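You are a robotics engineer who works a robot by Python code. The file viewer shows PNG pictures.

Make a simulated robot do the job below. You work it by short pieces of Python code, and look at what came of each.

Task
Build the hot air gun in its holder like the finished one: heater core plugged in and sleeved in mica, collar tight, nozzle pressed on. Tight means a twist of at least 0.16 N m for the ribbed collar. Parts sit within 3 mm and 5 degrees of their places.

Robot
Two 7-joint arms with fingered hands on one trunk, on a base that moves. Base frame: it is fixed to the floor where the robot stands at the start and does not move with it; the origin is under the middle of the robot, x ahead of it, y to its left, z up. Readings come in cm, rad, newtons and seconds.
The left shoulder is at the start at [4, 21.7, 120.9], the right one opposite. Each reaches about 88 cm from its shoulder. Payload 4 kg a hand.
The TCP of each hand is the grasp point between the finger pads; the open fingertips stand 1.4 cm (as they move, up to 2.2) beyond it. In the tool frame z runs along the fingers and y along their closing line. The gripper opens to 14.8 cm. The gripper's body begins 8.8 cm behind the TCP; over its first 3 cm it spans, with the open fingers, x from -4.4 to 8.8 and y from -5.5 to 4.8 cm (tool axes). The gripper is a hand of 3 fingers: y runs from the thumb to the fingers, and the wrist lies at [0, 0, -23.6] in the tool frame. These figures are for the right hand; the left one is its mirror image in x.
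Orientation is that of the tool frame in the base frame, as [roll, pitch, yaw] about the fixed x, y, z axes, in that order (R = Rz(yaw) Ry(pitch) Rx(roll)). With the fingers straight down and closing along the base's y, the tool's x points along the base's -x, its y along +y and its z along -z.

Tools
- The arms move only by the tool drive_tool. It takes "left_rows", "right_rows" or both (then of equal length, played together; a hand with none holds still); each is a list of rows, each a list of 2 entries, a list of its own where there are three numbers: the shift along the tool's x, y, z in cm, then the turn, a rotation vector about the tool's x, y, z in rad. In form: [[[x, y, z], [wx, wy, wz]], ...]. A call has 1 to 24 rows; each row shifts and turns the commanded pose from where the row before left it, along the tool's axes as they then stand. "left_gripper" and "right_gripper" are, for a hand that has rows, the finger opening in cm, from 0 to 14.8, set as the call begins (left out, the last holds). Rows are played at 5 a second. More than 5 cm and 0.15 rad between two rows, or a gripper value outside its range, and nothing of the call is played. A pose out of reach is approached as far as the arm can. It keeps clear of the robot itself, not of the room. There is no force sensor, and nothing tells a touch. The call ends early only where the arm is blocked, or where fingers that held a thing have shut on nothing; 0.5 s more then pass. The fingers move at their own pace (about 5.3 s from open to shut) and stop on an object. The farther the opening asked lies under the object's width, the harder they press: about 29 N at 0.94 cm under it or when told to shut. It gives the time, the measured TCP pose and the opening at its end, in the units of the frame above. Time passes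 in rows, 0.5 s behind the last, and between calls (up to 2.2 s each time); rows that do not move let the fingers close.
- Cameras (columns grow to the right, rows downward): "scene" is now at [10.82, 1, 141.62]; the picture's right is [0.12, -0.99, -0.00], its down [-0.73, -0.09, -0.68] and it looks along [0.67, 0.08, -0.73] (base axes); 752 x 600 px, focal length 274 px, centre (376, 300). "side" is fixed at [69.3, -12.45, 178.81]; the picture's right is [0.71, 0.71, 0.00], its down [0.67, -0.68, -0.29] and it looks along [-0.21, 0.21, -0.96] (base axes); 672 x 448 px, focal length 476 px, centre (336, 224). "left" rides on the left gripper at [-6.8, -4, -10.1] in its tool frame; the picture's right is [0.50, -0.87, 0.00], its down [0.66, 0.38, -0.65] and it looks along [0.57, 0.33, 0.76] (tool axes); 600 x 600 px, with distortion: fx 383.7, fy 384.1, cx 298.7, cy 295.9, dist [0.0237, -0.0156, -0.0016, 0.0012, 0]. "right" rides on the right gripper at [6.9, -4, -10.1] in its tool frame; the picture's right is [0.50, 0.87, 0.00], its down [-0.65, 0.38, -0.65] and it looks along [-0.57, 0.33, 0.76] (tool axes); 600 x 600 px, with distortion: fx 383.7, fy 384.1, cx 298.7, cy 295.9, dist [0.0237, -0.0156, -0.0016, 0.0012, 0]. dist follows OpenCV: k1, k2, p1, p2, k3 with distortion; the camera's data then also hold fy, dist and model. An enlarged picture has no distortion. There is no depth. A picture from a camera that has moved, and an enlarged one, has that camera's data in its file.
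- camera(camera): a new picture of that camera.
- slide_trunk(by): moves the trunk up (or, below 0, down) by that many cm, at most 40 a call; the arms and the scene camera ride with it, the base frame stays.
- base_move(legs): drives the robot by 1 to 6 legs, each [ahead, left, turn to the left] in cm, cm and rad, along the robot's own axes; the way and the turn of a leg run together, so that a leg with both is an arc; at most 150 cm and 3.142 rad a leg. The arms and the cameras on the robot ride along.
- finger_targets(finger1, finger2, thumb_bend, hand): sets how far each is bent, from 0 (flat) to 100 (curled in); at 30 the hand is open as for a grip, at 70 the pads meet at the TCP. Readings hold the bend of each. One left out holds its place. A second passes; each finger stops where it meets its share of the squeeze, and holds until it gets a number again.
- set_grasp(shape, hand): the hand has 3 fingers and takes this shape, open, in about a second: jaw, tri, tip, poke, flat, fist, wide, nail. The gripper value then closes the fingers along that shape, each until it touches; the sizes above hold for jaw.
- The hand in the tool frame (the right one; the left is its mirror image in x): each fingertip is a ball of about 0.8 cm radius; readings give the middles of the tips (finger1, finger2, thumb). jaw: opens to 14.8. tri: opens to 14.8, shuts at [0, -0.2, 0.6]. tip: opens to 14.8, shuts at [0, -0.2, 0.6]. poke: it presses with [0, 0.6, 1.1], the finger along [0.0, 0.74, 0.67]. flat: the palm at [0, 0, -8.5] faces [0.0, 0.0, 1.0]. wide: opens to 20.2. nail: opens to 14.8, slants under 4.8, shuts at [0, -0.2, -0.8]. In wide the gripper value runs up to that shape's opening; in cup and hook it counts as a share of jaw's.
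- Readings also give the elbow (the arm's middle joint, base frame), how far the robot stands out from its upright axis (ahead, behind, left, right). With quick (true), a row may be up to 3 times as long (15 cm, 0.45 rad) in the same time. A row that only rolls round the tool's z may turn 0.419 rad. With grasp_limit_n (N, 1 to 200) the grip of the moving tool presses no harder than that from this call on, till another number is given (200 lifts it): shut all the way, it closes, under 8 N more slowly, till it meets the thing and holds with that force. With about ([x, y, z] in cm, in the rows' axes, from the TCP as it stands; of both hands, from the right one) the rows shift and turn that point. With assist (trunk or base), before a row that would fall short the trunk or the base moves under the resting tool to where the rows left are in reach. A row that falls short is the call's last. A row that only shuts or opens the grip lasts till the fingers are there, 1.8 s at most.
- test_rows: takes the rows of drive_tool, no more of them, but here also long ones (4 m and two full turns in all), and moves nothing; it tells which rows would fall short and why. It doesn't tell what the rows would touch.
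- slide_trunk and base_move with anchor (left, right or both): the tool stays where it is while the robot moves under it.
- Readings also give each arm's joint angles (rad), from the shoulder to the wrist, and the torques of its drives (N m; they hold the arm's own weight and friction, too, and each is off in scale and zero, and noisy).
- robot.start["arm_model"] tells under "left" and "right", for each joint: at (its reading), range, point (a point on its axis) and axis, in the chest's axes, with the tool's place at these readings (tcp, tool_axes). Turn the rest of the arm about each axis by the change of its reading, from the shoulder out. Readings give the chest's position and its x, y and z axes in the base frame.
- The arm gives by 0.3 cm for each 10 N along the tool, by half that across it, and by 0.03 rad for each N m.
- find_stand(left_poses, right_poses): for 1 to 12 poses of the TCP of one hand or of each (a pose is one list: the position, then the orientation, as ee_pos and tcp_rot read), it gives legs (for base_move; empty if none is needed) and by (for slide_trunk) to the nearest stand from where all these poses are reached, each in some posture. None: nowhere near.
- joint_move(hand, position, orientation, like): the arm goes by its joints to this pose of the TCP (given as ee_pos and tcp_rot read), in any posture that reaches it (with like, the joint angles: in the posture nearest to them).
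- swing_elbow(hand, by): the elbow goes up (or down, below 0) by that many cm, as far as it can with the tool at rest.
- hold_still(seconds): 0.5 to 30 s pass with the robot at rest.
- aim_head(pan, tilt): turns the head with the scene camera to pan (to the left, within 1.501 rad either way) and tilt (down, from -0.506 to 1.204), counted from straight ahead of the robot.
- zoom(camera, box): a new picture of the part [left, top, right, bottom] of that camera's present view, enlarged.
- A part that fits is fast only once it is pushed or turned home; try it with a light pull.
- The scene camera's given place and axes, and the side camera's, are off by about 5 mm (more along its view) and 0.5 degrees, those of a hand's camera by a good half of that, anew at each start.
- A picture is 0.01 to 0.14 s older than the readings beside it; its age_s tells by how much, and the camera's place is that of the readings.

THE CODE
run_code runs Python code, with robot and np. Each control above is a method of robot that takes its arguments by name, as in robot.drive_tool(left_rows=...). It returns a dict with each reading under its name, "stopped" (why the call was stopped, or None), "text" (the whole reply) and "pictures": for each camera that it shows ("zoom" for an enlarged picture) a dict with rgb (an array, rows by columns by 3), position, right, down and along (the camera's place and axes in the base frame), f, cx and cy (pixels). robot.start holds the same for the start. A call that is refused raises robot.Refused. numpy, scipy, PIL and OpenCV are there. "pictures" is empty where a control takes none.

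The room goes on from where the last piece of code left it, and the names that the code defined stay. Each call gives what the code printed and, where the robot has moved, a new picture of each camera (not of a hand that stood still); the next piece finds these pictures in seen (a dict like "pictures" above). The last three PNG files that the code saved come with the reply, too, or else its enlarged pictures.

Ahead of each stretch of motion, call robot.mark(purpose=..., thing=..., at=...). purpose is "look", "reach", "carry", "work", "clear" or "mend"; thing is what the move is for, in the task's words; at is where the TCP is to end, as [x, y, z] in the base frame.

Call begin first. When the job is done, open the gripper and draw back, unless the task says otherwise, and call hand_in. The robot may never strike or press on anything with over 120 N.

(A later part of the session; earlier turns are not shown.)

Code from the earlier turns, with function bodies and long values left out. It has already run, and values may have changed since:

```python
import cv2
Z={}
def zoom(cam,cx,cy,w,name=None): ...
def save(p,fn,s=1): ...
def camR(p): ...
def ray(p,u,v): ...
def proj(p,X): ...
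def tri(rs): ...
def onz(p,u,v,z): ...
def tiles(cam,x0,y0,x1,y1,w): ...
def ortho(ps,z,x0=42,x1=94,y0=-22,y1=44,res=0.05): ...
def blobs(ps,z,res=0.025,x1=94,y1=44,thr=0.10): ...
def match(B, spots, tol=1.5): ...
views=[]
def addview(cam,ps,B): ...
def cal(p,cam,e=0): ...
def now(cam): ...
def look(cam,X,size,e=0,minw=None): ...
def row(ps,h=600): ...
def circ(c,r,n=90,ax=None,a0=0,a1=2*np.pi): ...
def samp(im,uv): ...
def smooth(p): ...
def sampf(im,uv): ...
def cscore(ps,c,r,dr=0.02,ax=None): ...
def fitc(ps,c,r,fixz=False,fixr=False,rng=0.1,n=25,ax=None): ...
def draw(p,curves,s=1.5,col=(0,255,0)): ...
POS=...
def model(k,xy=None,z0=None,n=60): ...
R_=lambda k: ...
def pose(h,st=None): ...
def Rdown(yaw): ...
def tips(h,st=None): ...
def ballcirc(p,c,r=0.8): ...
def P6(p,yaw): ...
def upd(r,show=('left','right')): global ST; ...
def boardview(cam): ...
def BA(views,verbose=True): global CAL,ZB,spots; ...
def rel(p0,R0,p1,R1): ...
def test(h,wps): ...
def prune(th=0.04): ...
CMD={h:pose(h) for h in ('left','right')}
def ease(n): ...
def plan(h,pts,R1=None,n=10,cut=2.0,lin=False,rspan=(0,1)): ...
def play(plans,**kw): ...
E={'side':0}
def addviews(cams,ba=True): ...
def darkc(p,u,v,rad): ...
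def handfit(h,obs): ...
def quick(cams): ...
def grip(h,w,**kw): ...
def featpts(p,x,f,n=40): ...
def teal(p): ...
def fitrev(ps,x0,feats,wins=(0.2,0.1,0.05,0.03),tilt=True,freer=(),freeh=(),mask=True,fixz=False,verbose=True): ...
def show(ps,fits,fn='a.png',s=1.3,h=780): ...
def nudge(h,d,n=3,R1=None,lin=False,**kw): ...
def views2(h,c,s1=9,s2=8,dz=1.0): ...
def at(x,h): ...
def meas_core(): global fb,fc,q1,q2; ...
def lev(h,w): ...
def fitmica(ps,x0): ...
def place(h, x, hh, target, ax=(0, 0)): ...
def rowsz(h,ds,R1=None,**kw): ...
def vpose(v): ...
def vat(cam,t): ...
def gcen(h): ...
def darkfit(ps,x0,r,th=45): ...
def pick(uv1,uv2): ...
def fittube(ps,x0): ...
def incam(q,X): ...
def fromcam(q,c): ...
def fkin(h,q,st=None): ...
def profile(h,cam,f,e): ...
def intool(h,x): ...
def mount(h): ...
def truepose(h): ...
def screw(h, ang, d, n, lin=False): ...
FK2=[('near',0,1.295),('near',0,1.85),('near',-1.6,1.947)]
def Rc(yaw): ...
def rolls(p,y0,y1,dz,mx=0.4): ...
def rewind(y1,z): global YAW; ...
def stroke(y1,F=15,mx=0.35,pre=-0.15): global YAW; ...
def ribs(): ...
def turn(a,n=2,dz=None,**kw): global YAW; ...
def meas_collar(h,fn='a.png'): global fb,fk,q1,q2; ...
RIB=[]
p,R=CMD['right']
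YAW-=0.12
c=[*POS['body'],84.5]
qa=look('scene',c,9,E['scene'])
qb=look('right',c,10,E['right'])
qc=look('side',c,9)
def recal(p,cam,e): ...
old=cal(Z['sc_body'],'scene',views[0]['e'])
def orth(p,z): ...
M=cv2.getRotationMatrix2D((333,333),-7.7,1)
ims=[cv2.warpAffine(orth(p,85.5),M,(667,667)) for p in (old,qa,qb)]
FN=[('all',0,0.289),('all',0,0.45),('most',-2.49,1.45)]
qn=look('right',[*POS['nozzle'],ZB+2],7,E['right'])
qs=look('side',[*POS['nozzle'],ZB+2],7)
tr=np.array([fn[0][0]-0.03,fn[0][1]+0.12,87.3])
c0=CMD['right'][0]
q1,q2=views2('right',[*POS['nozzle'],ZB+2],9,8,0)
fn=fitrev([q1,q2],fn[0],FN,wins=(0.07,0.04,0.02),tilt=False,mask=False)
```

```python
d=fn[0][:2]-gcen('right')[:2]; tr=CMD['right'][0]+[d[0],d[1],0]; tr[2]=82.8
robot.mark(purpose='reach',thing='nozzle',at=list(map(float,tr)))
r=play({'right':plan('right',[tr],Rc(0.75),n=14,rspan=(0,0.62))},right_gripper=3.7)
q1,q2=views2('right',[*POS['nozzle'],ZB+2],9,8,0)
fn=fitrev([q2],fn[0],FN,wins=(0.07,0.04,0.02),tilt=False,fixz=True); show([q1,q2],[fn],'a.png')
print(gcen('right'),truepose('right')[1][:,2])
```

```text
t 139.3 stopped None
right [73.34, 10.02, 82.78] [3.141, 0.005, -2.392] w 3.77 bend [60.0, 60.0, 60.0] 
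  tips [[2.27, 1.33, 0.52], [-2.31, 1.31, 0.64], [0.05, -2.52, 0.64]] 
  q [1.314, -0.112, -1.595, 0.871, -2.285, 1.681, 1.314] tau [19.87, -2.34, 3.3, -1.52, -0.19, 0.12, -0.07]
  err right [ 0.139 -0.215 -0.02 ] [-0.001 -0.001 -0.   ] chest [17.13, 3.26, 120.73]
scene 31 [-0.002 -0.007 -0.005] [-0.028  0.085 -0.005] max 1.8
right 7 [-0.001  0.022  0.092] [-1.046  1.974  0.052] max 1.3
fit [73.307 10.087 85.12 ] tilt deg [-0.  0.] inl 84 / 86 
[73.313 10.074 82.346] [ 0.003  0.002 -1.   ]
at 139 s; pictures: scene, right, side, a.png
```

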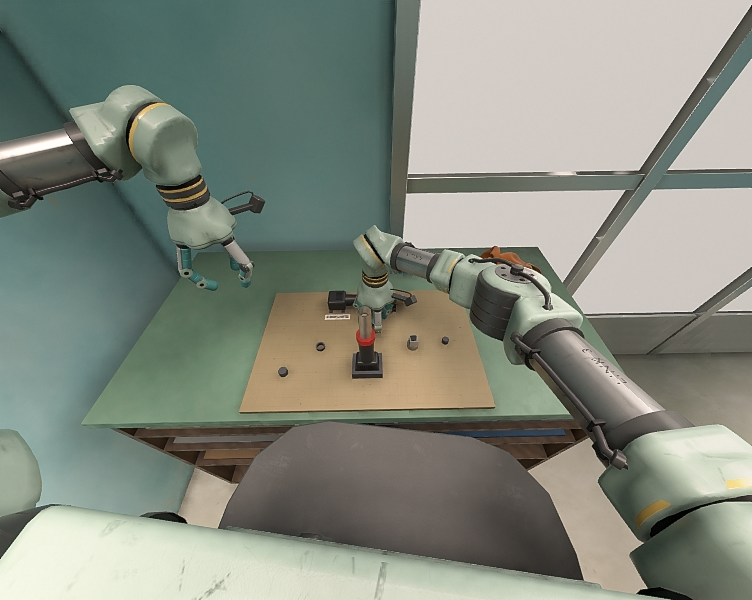

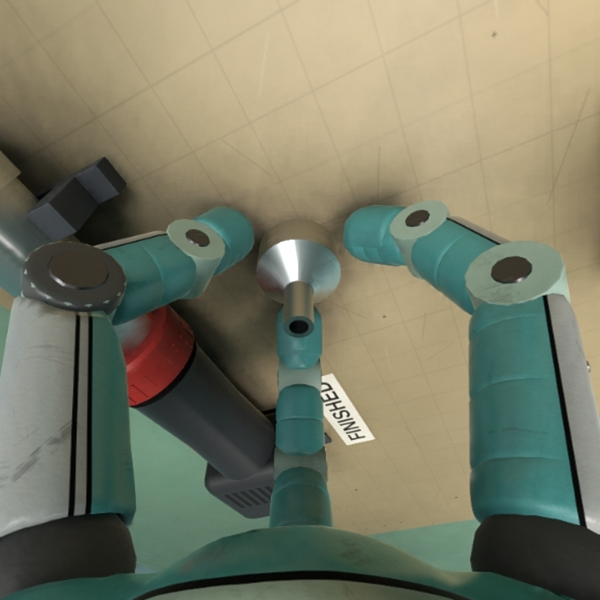

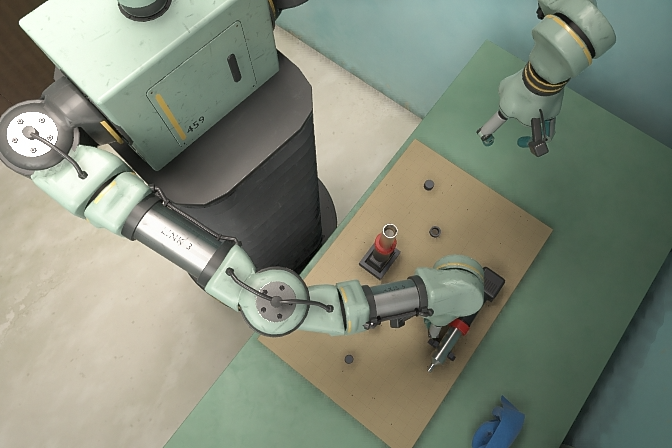

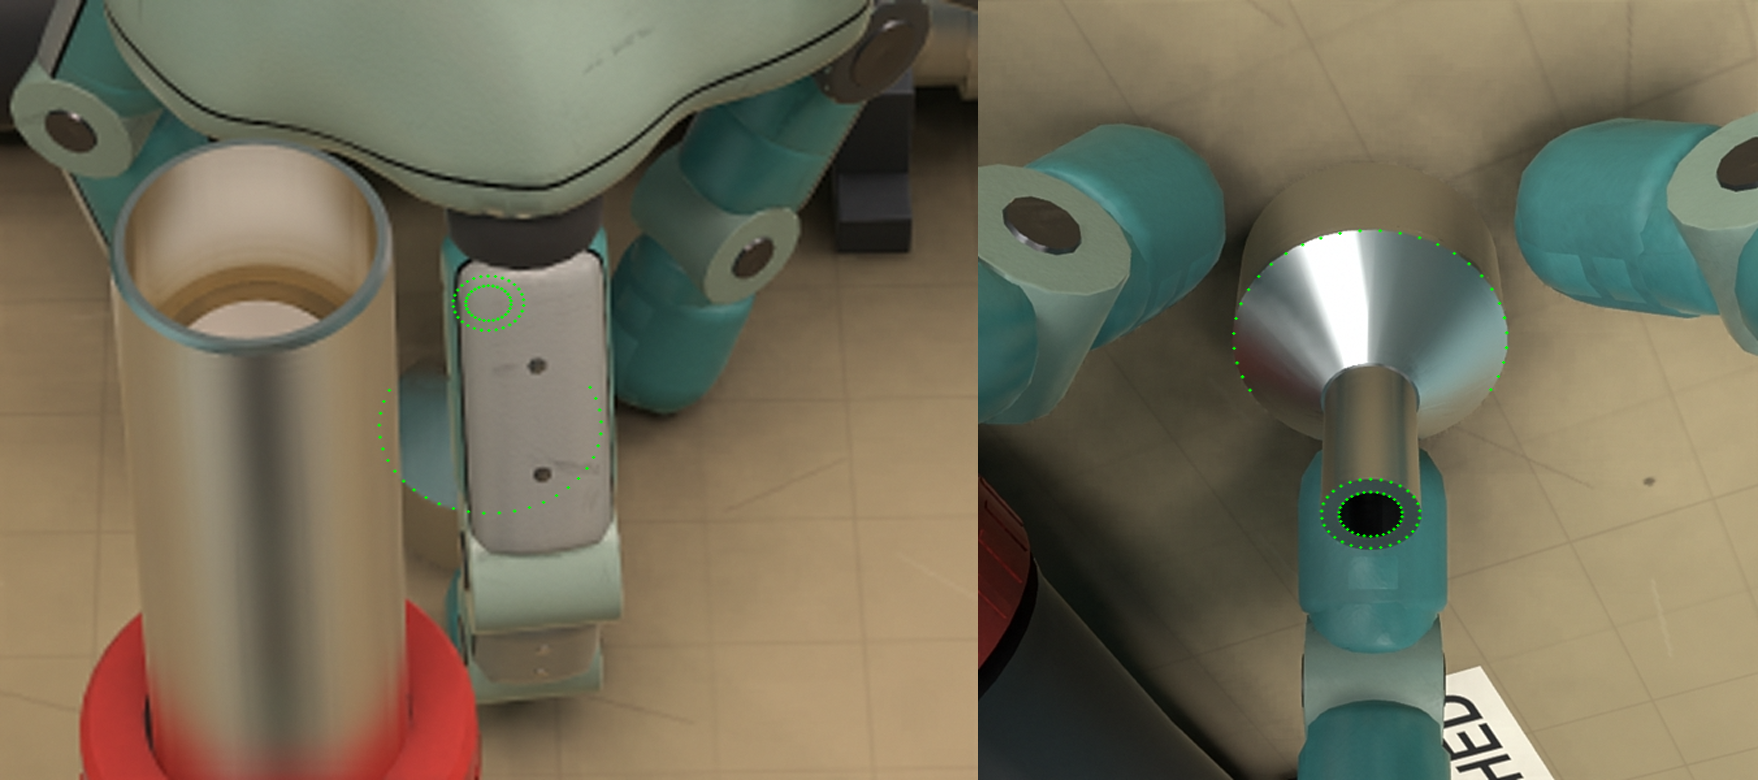

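```python
r=grip('right',0.0,grasp_limit_n=14)
q1,q2=views2('right',[*POS['nozzle'],ZB+2],9,8,0)
fn=fitrev([q2],fn[0],FN,wins=(0.12,0.07,0.04,0.02)); show([q1,q2],[fn],'a.png')
print(gcen('right'),intool('right',fn[0]))
qa=look('scene',[*POS['body'],98],10,E['scene']); qb=look('side',[*POS['body'],98],7)
FG=[('all',0,1.122),('s',-7,-1,1.255)]
ft=fitrev([qa,qb],[59.58,10.45,102.5],FG,wins=(0.12,0.07,0.04,0.02),mask=False)
fk=fitrev([qa,qb],at(ft[0],-7.25),FK2,wins=(0.07,0.04,0.02),mask=False)
show([qa,qb],[ft,fk],'b.png')
```

```text
t 140.4 stopped None
right [73.35, 9.98, 82.77] [3.141, 0.003, -2.392] w 2.63 bend [65.0, 63.0, 63.0] 
  tips [[1.54, 1.02, 0.46], [-1.83, 1.09, 0.54], [-0.02, -1.96, 0.56]] 
  q [1.314, -0.11, -1.595, 0.871, -2.285, 1.682, 1.314] tau [19.41, -3.17, 3.5, -1.51, -0.11, 0.03, -0.1]
  err right [ 0.149 -0.255 -0.03 ] [-0.003  0.    -0.   ] chest [17.14, 3.26, 120.73]
scene 31 [ 0.015  0.023 -0.007] [ 0.143 -0.202  0.14 ] max 2.1
right 7 [0.031 0.015 0.053] [-0.863  1.852  0.06 ] max 1.2
fit [73.363 10.07  85.227] tilt deg [ 0.729 -0.057] inl 59 / 59 
[73.286 10.016 82.356] (array([-0.087, -0.054, -2.453]), array([-0.012, -0.01 , -1.   ]))
fit [ 59.526  10.438 102.49 ] tilt deg [-0.178  0.145] inl 151 / 162 
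fit [59.532 10.461 95.285] tilt deg [-0.1    0.125] inl 217 / 242
at 140 s; pictures: scene, right, side, a.png
```

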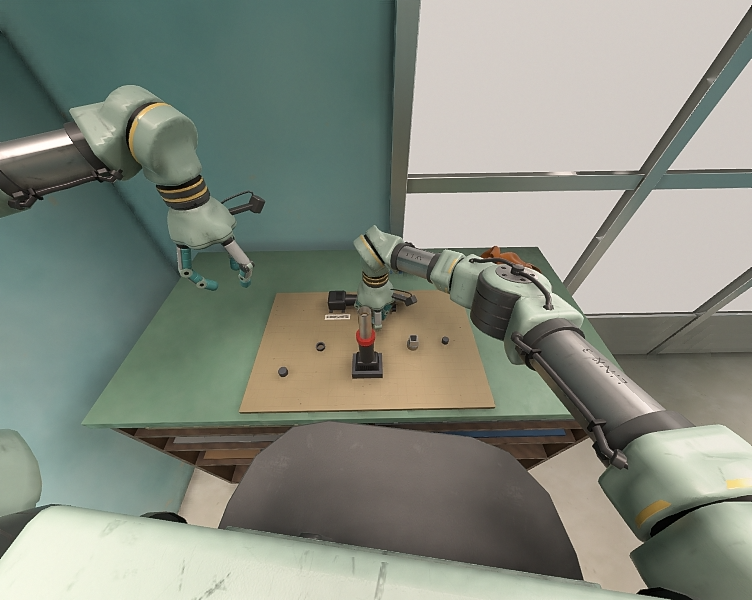

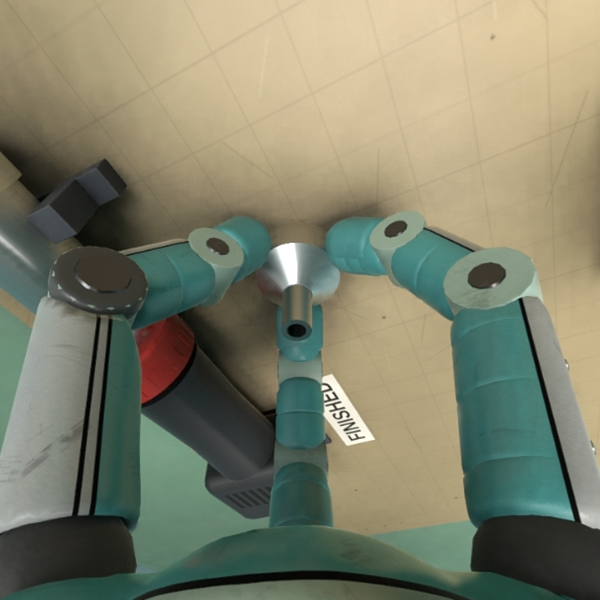

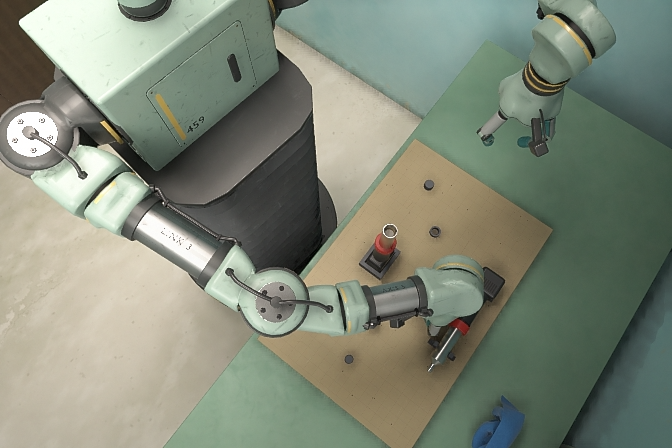

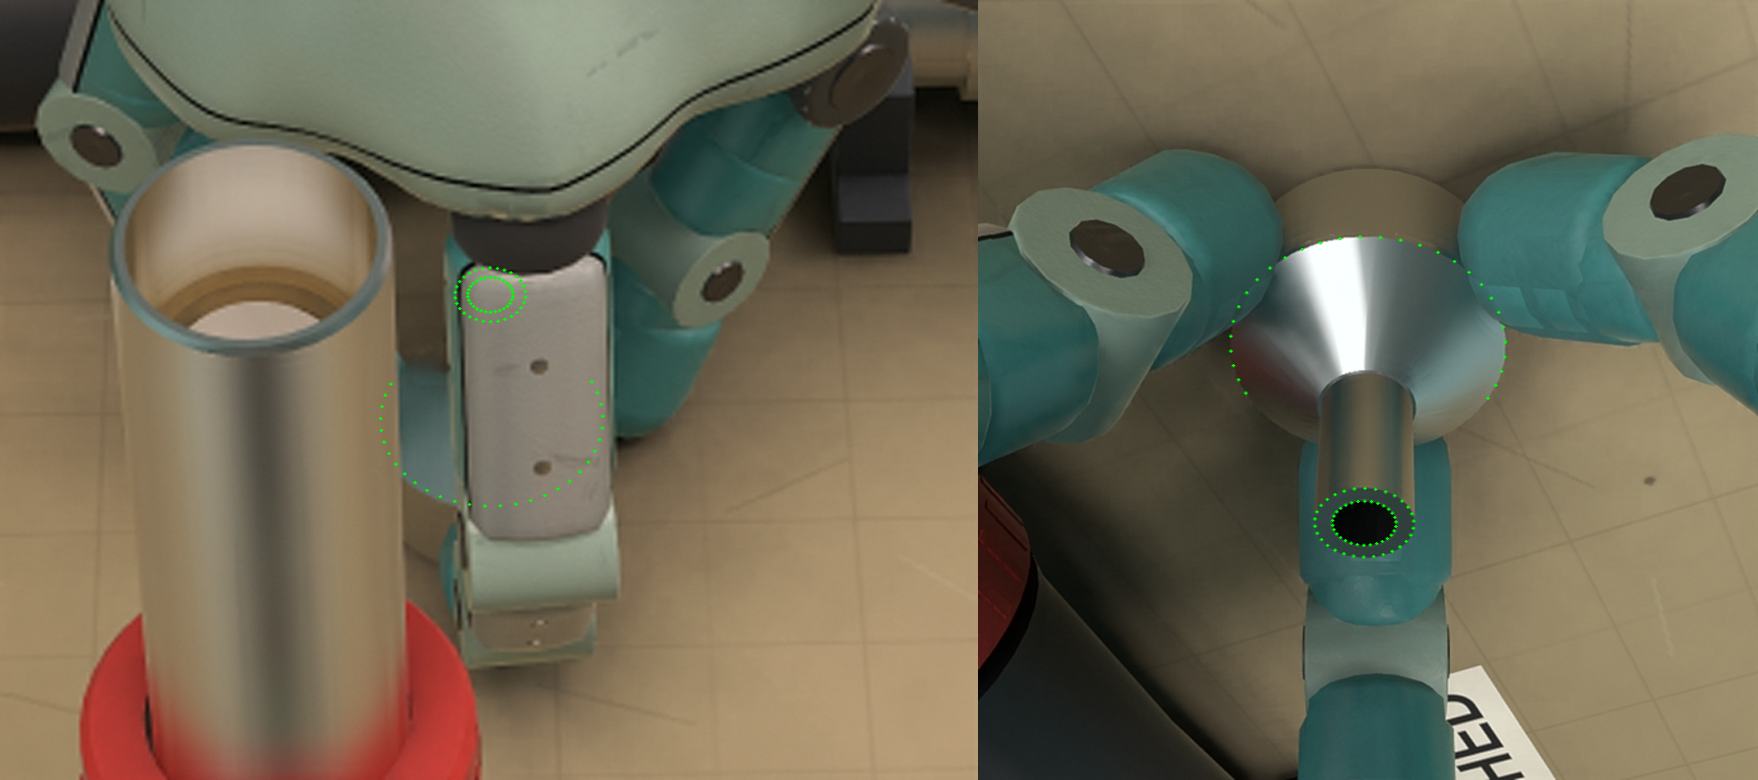

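```python
nc=incam(q2,fn[0][:3]); c0=CMD['right'][0]
tg=np.array([ft[0][0]-0.03,ft[0][1]+0.1,104.5])
robot.mark(purpose='carry',thing='nozzle',at=list(map(float,tg)))
r=play({'right':plan('right',[[c0[0],c0[1],98],[c0[0]-4,c0[1],106.5],[tg[0],tg[1],106.5],tg],Rc(1.6),n=21,cut=4,rspan=(0.15,0.9))})
q1,q2=views2('right',[*POS['body'],103],9,8,0.8)
FN2=FN+[('near',-3.78,1.45)]
fn=fitrev([q1,q2],fromcam(q2,nc),FN2,wins=(0.1,0.07,0.04,0.02))
ft2=fitrev([q1,q2],ft[0],[('s',-6,-0.3,1.255)],wins=(0.06,0.04,0.02),fixz=True)
print('offset',at(fn[0],-3.78)-ft2[0][:3])
show([q1,q2],[fn,ft2])
```

```text
t 145.2 stopped None
right [59.4, 10.45, 104.49] [3.141, -0.002, -1.544] w 2.62 bend [65.0, 64.0, 63.0] 
  tips [[1.71, 0.84, 0.54], [-1.79, 1.01, 0.49], [-0.02, -1.96, 0.56]] 
  q [1.721, 0.052, -1.52, 1.648, -2.07, 1.976, 0.929] tau [17.09, 0.25, 5.24, -3.26, -0.17, -0.05, -0.07]
  err right [-0.096 -0.088 -0.01 ] [-0.007  0.003 -0.002] chest [17.15, 3.27, 120.85]
scene 30 [0.016 0.018 0.013] [ 0.27  -0.211  0.255] max 1.9
right 10 [-0.016  0.015 -0.004] [-0.966  0.229  0.373] max 0.7
fit [ 59.52   10.593 106.932] tilt deg [1.618 1.674] inl 188 / 203 
fit [ 59.508  10.425 102.49 ] tilt deg [-0.134  0.086] inl 72 / 74 
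offset [-0.095  0.058  0.662]
at 145 s; pictures: scene, right, side, a.png
```

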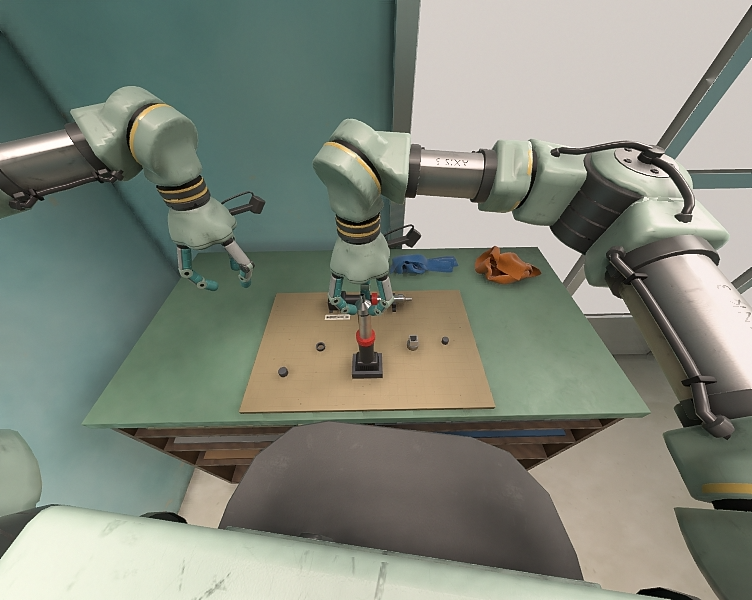

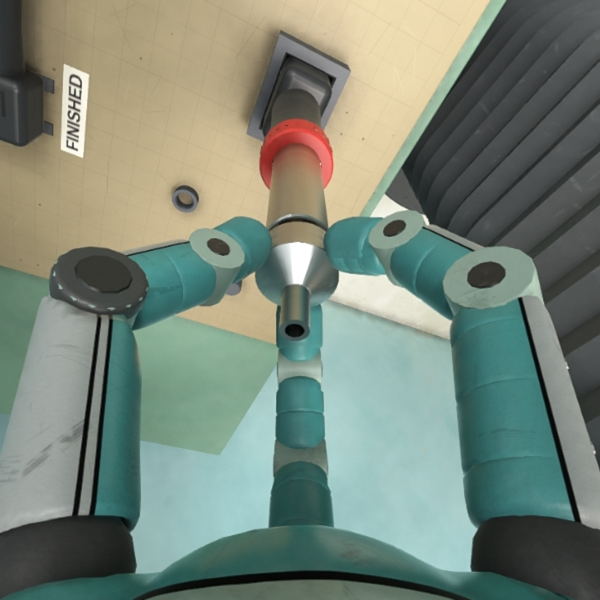

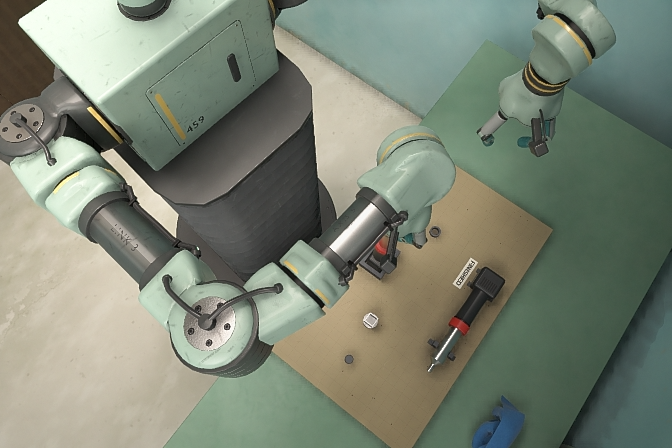

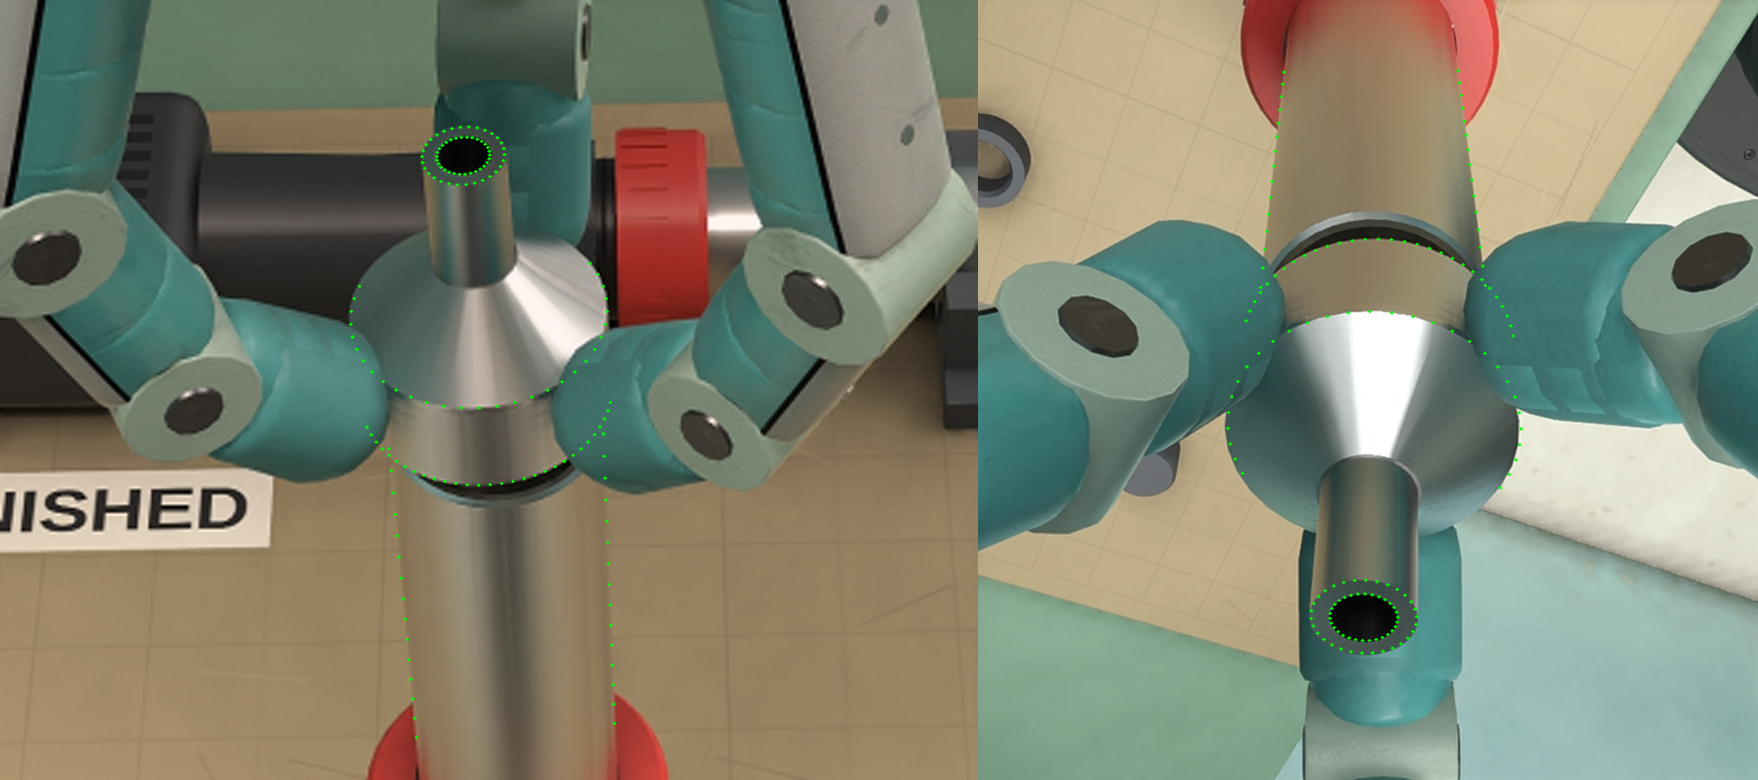

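```python
nc=incam(q2,fn[0][:3])
tg,R1=place('right',fn[0],-3.78,[59.512,10.43,102.49+0.17])
r=play({'right':plan('right',[tg],R1,n=4)})
def meas_noz():
    global q1,q2,fn,ft2,nc
    q1,q2=views2('right',[*POS['body'],102.5],9,8,0.8)
    fn=fitrev([q1,q2],fromcam(q2,nc),FN2,wins=(0.12,0.07,0.04,0.02)); nc=incam(q2,fn[0][:3])
    ft2=fitrev([q1,q2],ft[0],[('s',-6,-2,1.255)],wins=(0.1,0.06,0.04,0.02),fixz=True)
    print('offset',at(fn[0],-3.78)-ft2[0][:3],'in tool',intool('right',fn[0])[0],'lag z',truepose('right')[0][2]-CMD['right'][0][2])
    show([q1,q2],[fn,ft2])
meas_noz()
```

```text
t 146.4 stopped None
right [59.45, 10.38, 103.94] [-3.11, 0.031, -1.544] w 2.62 bend [65.0, 64.0, 63.0] 
  tips [[1.71, 0.84, 0.54], [-1.79, 1.01, 0.49], [-0.02, -1.96, 0.56]] 
  q [1.702, 0.077, -1.51, 1.698, -2.101, 1.943, 0.97] tau [16.96, 0.33, 5.87, -3.16, -0.23, -0.09, -0.07]
  err right [-0.107 -0.066 -0.066] [-0.002 -0.    -0.003] chest [17.15, 3.26, 120.85]
scene 30 [0.032 0.027 0.002] [ 0.369 -0.269  0.291] max 1.9
right 11 [-0.085  0.006  0.03 ] [0.406 2.583 1.23 ] max 1.7
fit [ 59.598  10.426 106.433] tilt deg [-0.22  -0.282] inl 174 / 184 
fit [ 59.504  10.423 102.49 ] tilt deg [-0.145  0.027] inl 83 / 84 
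offset [0.108 0.021 0.164] in tool [-0.128 -0.095 -2.428] lag z -0.004743547229409728
at 146 s; pictures: scene, right, side, a.png
```

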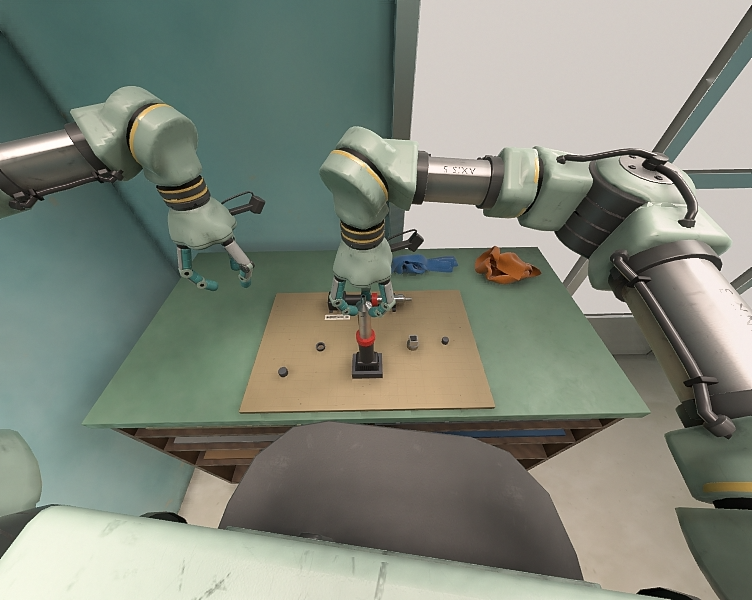

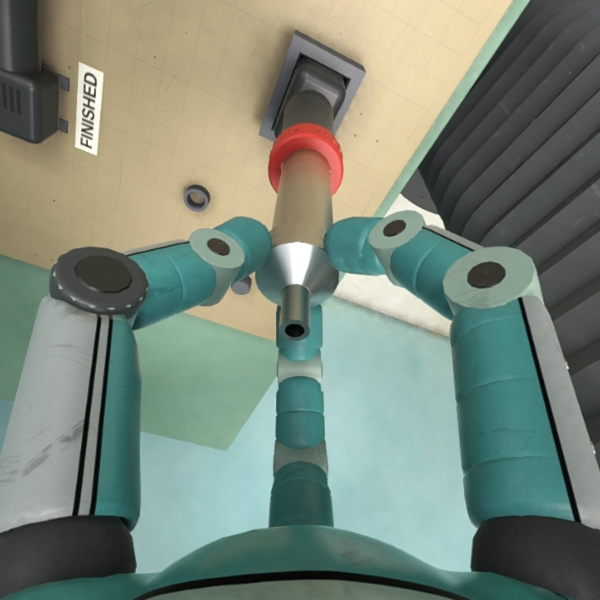

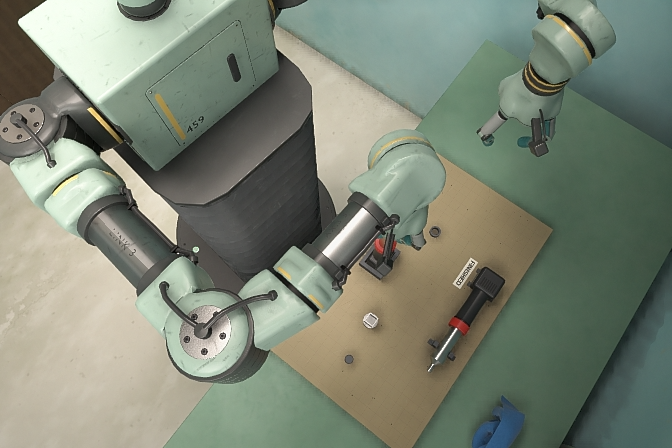

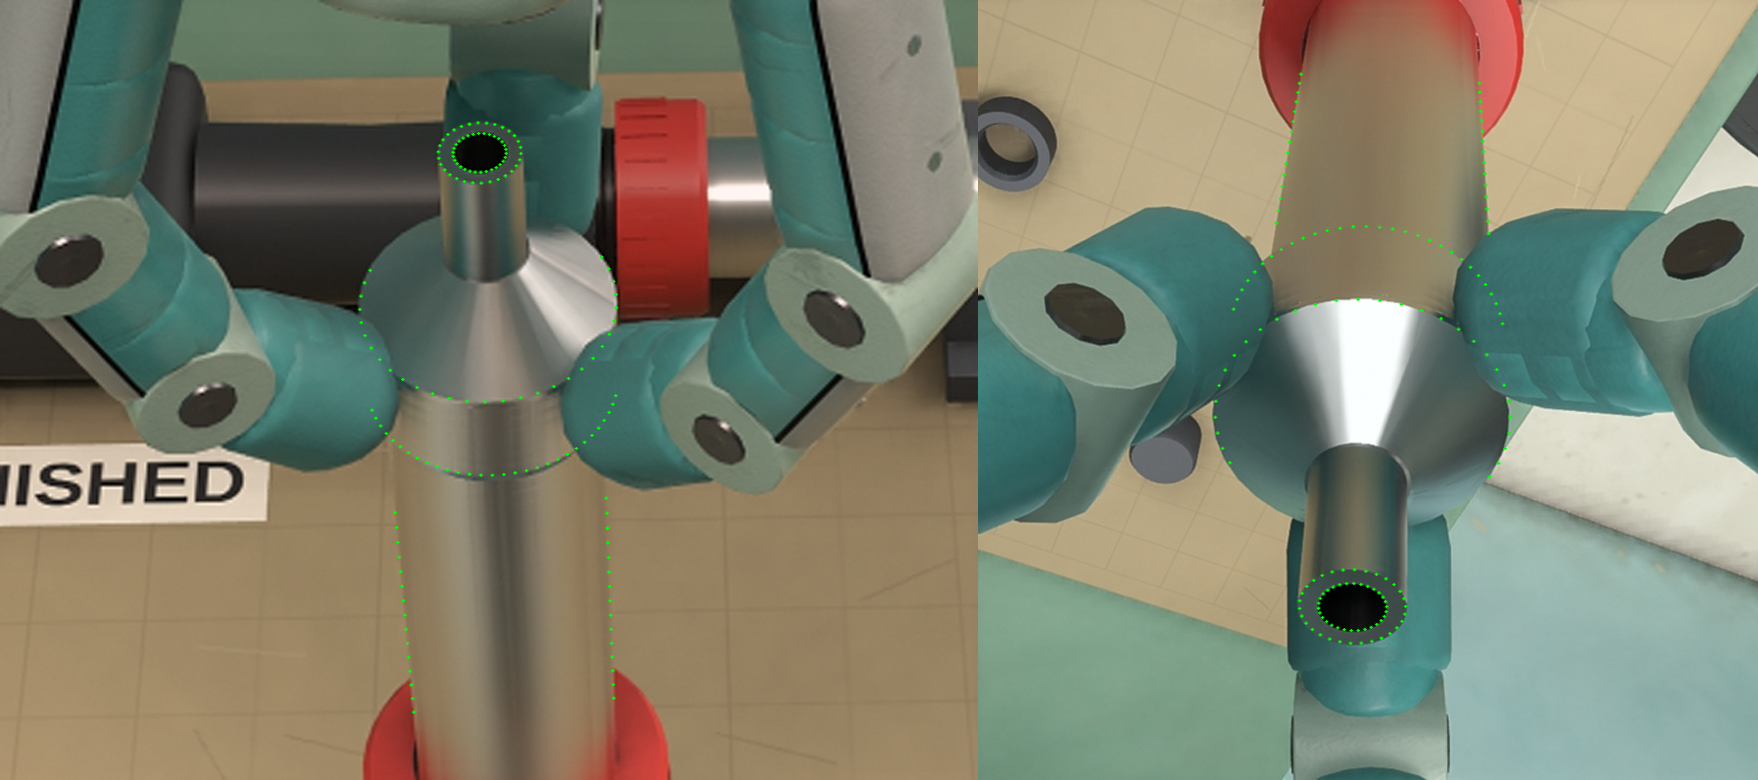

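```python
robot.mark(purpose='work',thing='nozzle',at=list(map(float,CMD['right'][0]+[-0.1,0,-1.4])))
r=rowsz('right',[[-0.11,-0.02,-0.02],[-0.11,-0.02,-0.12],[-0.11,-0.02,-0.28],[-0.11,-0.02,-0.46],[-0.11,-0.02,-0.65]])
meas_noz()
```

```text
t 147.7 stopped None
right [59.5, 10.42, 103.52] [-3.108, 0.033, -1.544] w 2.64 bend [65.0, 64.0, 63.0] 
  tips [[1.71, 0.84, 0.54], [-1.79, 1.01, 0.49], [-0.04, -1.9, 0.49]] 
  q [1.691, 0.079, -1.513, 1.709, -2.108, 1.936, 0.981] tau [15.69, -0.33, 4.36, -3.35, -0.11, -0.07, -0.12]
  err right [ 0.053 -0.006  0.164] [-0.    -0.002 -0.003] chest [17.12, 3.25, 120.85]
scene 30 [0.001 0.048 0.004] [ 0.643 -0.031  0.134] max 2.3
right 11 [-0.02   0.074 -0.035] [0.847 1.397 0.53 ] max 0.9
fit [ 59.432  10.403 105.981] tilt deg [-0.53  -0.251] inl 179 / 192 
fit [ 59.493  10.442 102.49 ] tilt deg [-0.133 -0.011] inl 80 / 80 
offset [-0.026 -0.023 -0.289] in tool [-0.152 -0.06  -2.449] lag z 0.17192803783372312
at 148 s; pictures: scene, right, side, a.png
```

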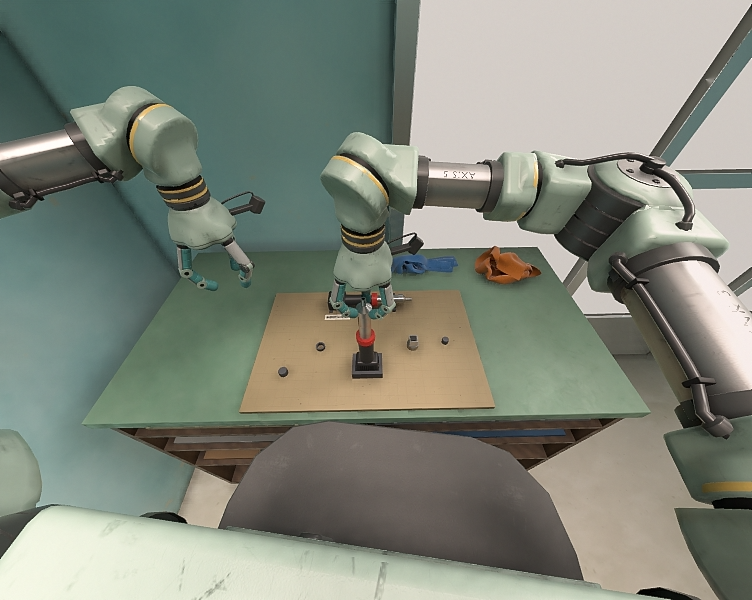

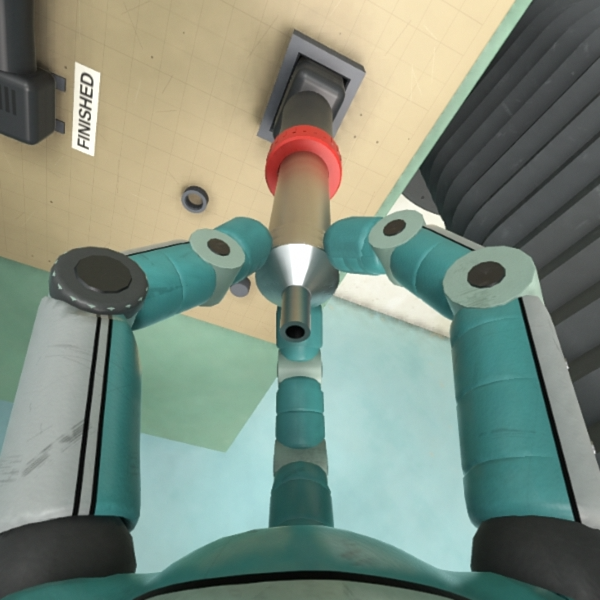

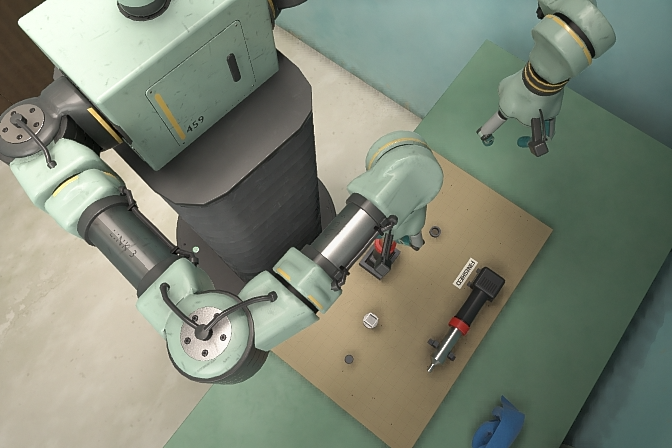

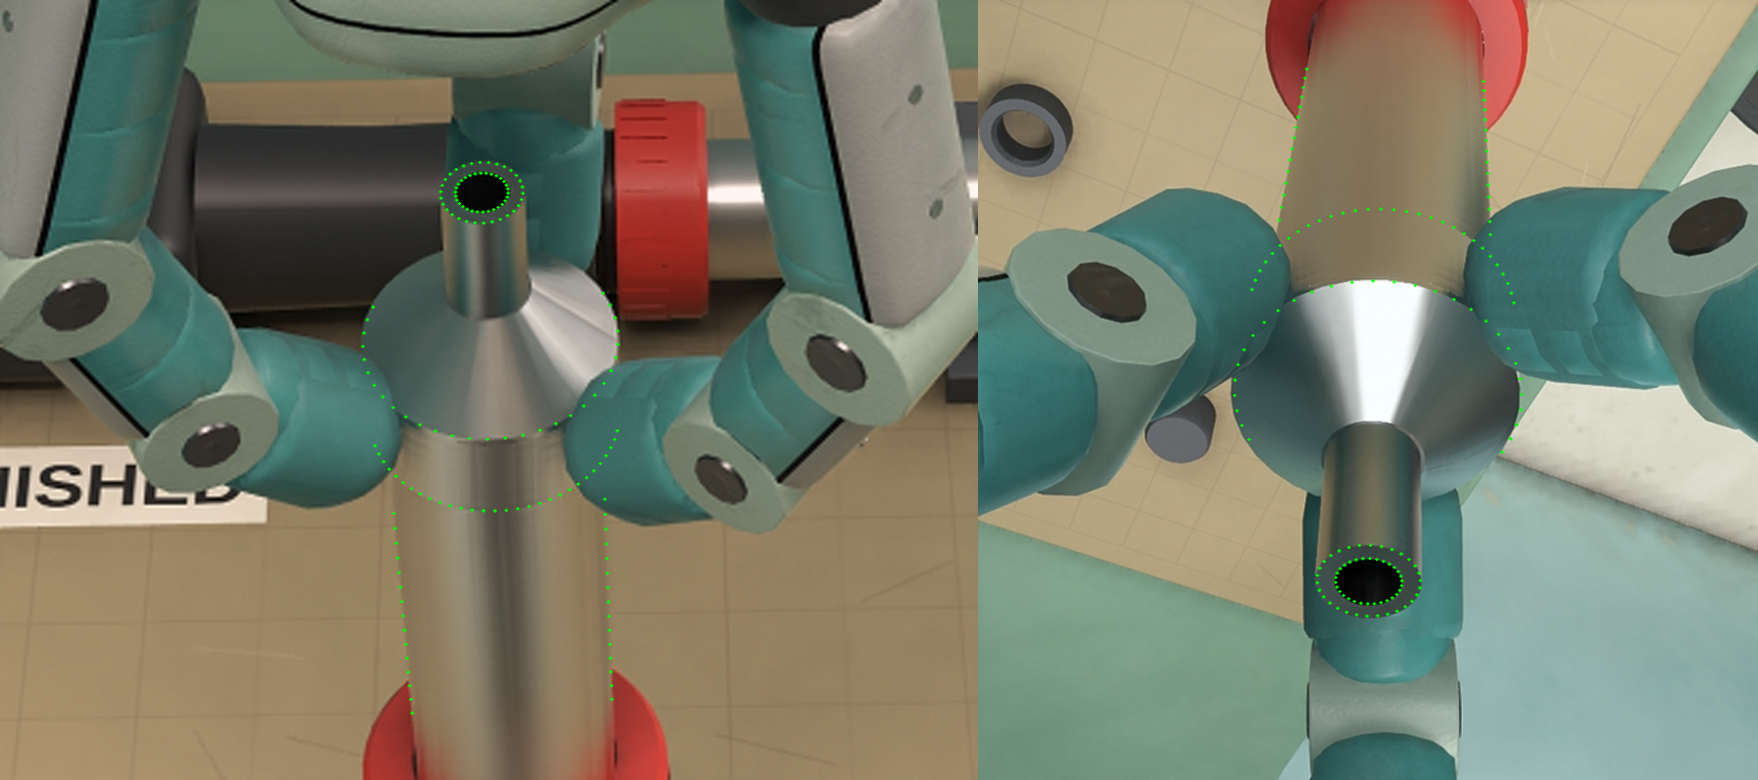

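```python
r=nudge('right',[0.04,0.02,-1.35],7,lin=True,right_gripper=0.0,grasp_limit_n=22)
meas_noz()
```

```text
t 149.5 stopped None
right [59.4, 10.34, 102.47] [-3.109, 0.036, -1.546] w 2.7 bend [65.0, 64.0, 63.0] 
  tips [[1.71, 0.84, 0.54], [-1.75, 1.04, 0.54], [-0.04, -1.9, 0.49]] 
  q [1.674, 0.079, -1.524, 1.71, -2.121, 1.92, 0.99] tau [13.24, -0.89, 2.01, -2.69, -0.16, -0.05, -0.08]
  err right [-0.087 -0.106  0.464] [ 0.003 -0.001 -0.005] chest [16.99, 3.13, 120.83]
scene 30 [-0.012 -0.011 -0.032] [-0.228  0.133 -0.248] max 1.6
right 11 [-0.055  0.154 -0.049] [-1.383 -0.499  0.384] max 1.9
fit [ 59.442  10.395 105.184] tilt deg [-0.853 -0.597] inl 179 / 194 
fit [ 59.484  10.451 102.49 ] tilt deg [-0.175  0.064] inl 66 / 66 
offset [ 0.014 -0.017 -1.085] in tool [-0.138 -0.062 -2.594] lag z 0.580677740003054
at 149 s; pictures: scene, right, side, a.png
```

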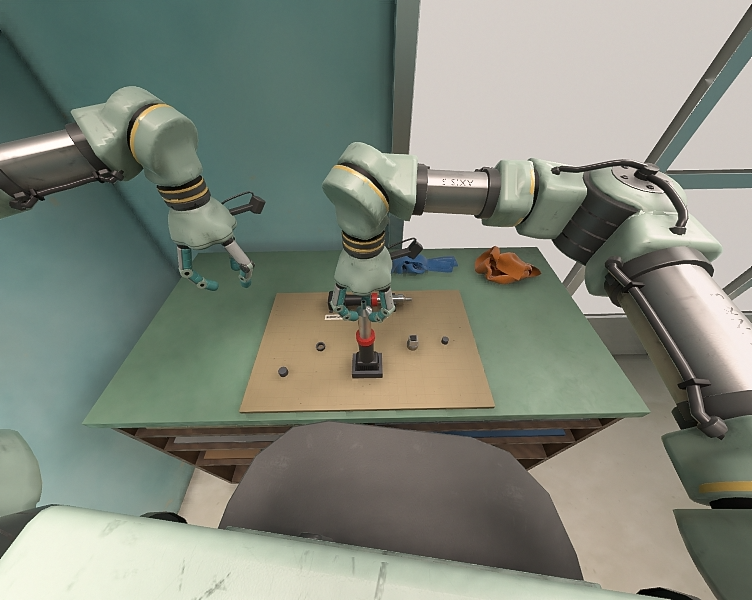

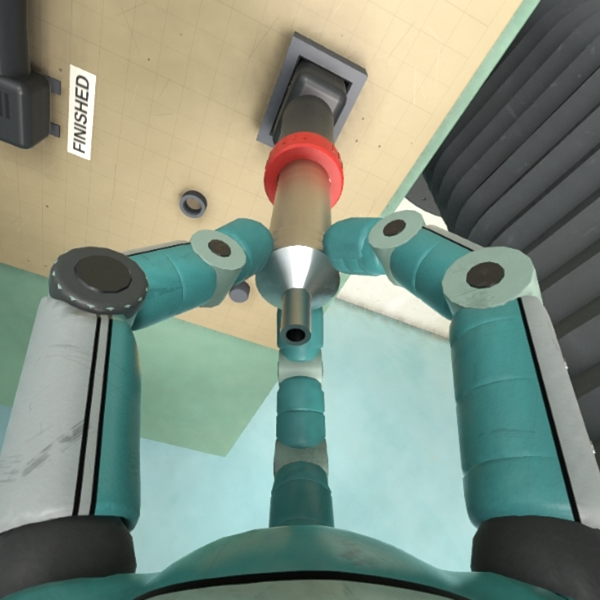

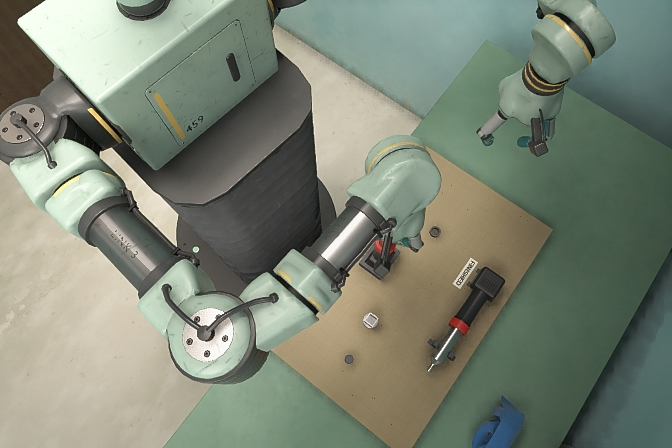

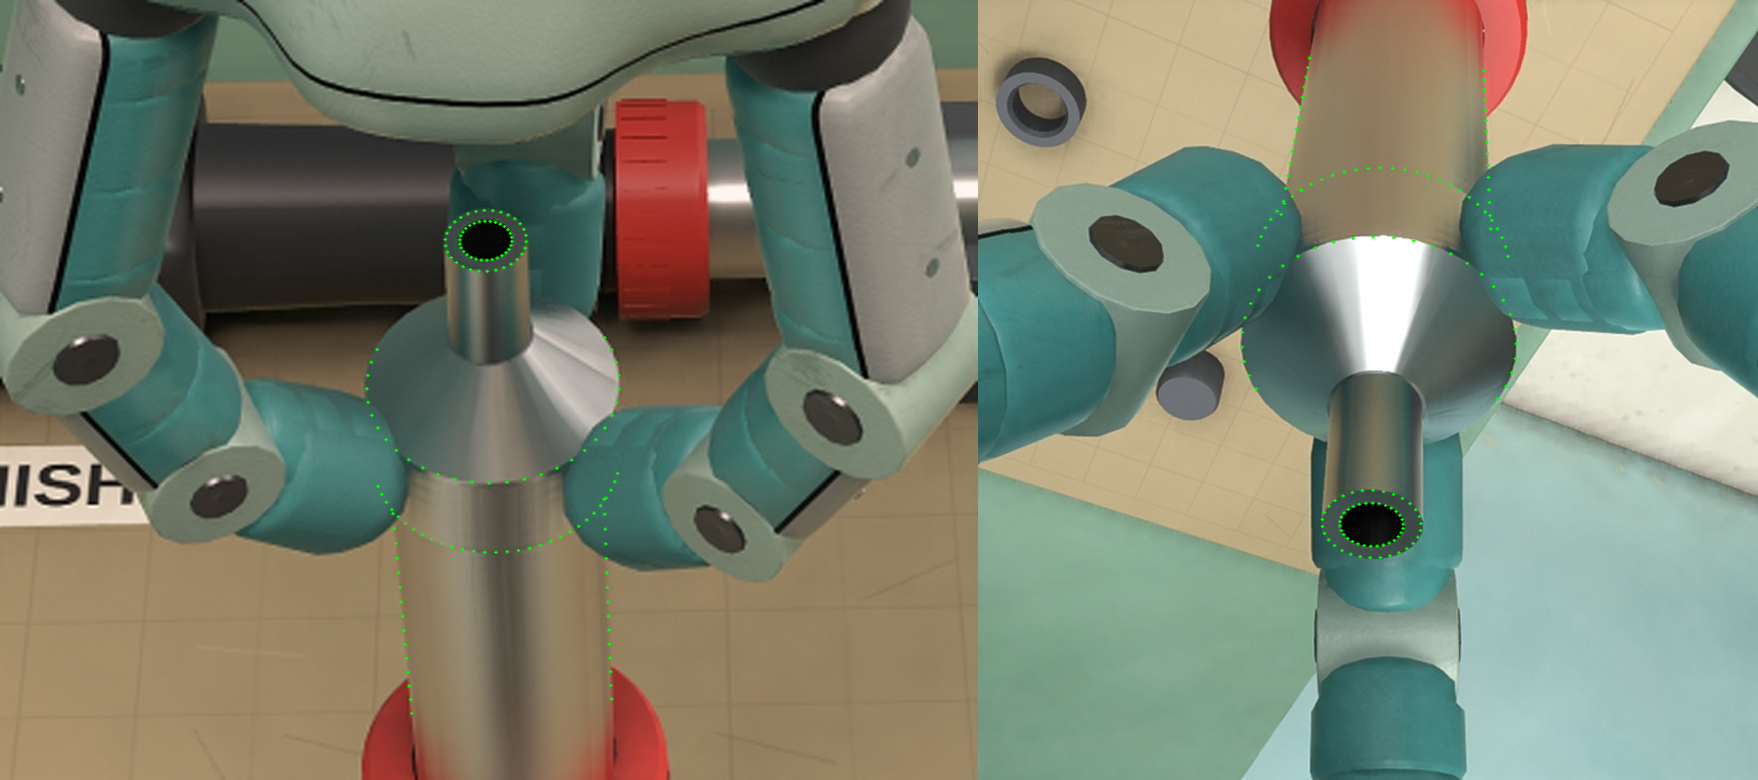

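```python
r=nudge('right',[0.01,0.0,-0.45],3,lin=True)
meas_noz()
```

```text
t 150.7 stopped None
right [59.5, 10.42, 102.37] [-3.107, 0.036, -1.545] w 2.75 bend [65.0, 64.0, 63.0] 
  tips [[1.58, 0.91, 0.35], [-1.74, 0.99, 0.38], [-0.04, -1.9, 0.49]] 
  q [1.67, 0.079, -1.525, 1.709, -2.124, 1.916, 0.99] tau [11.07, -1.59, -0.11, -3.1, -0.08, -0.02, -0.17]
  err right [ 0.003 -0.026  0.814] [ 0.003 -0.003 -0.004] chest [17.02, 3.19, 120.8]
scene 30 [-0.01   0.042 -0.007] [ 0.496  0.159 -0.048] max 2.4
right 11 [0.102 0.053 0.073] [-1.194  0.205  0.82 ] max 1.3
fit [ 59.486  10.468 105.077] tilt deg [0.247 0.337] inl 167 / 197 
fit [ 59.495  10.468 102.49 ] tilt deg [-0.151  0.021] inl 62 / 63 
offset [-0.025 -0.023 -1.192] in tool [-0.197 -0.094 -2.644] lag z 0.8712433471371952
at 151 s; pictures: scene, side, a.png
```

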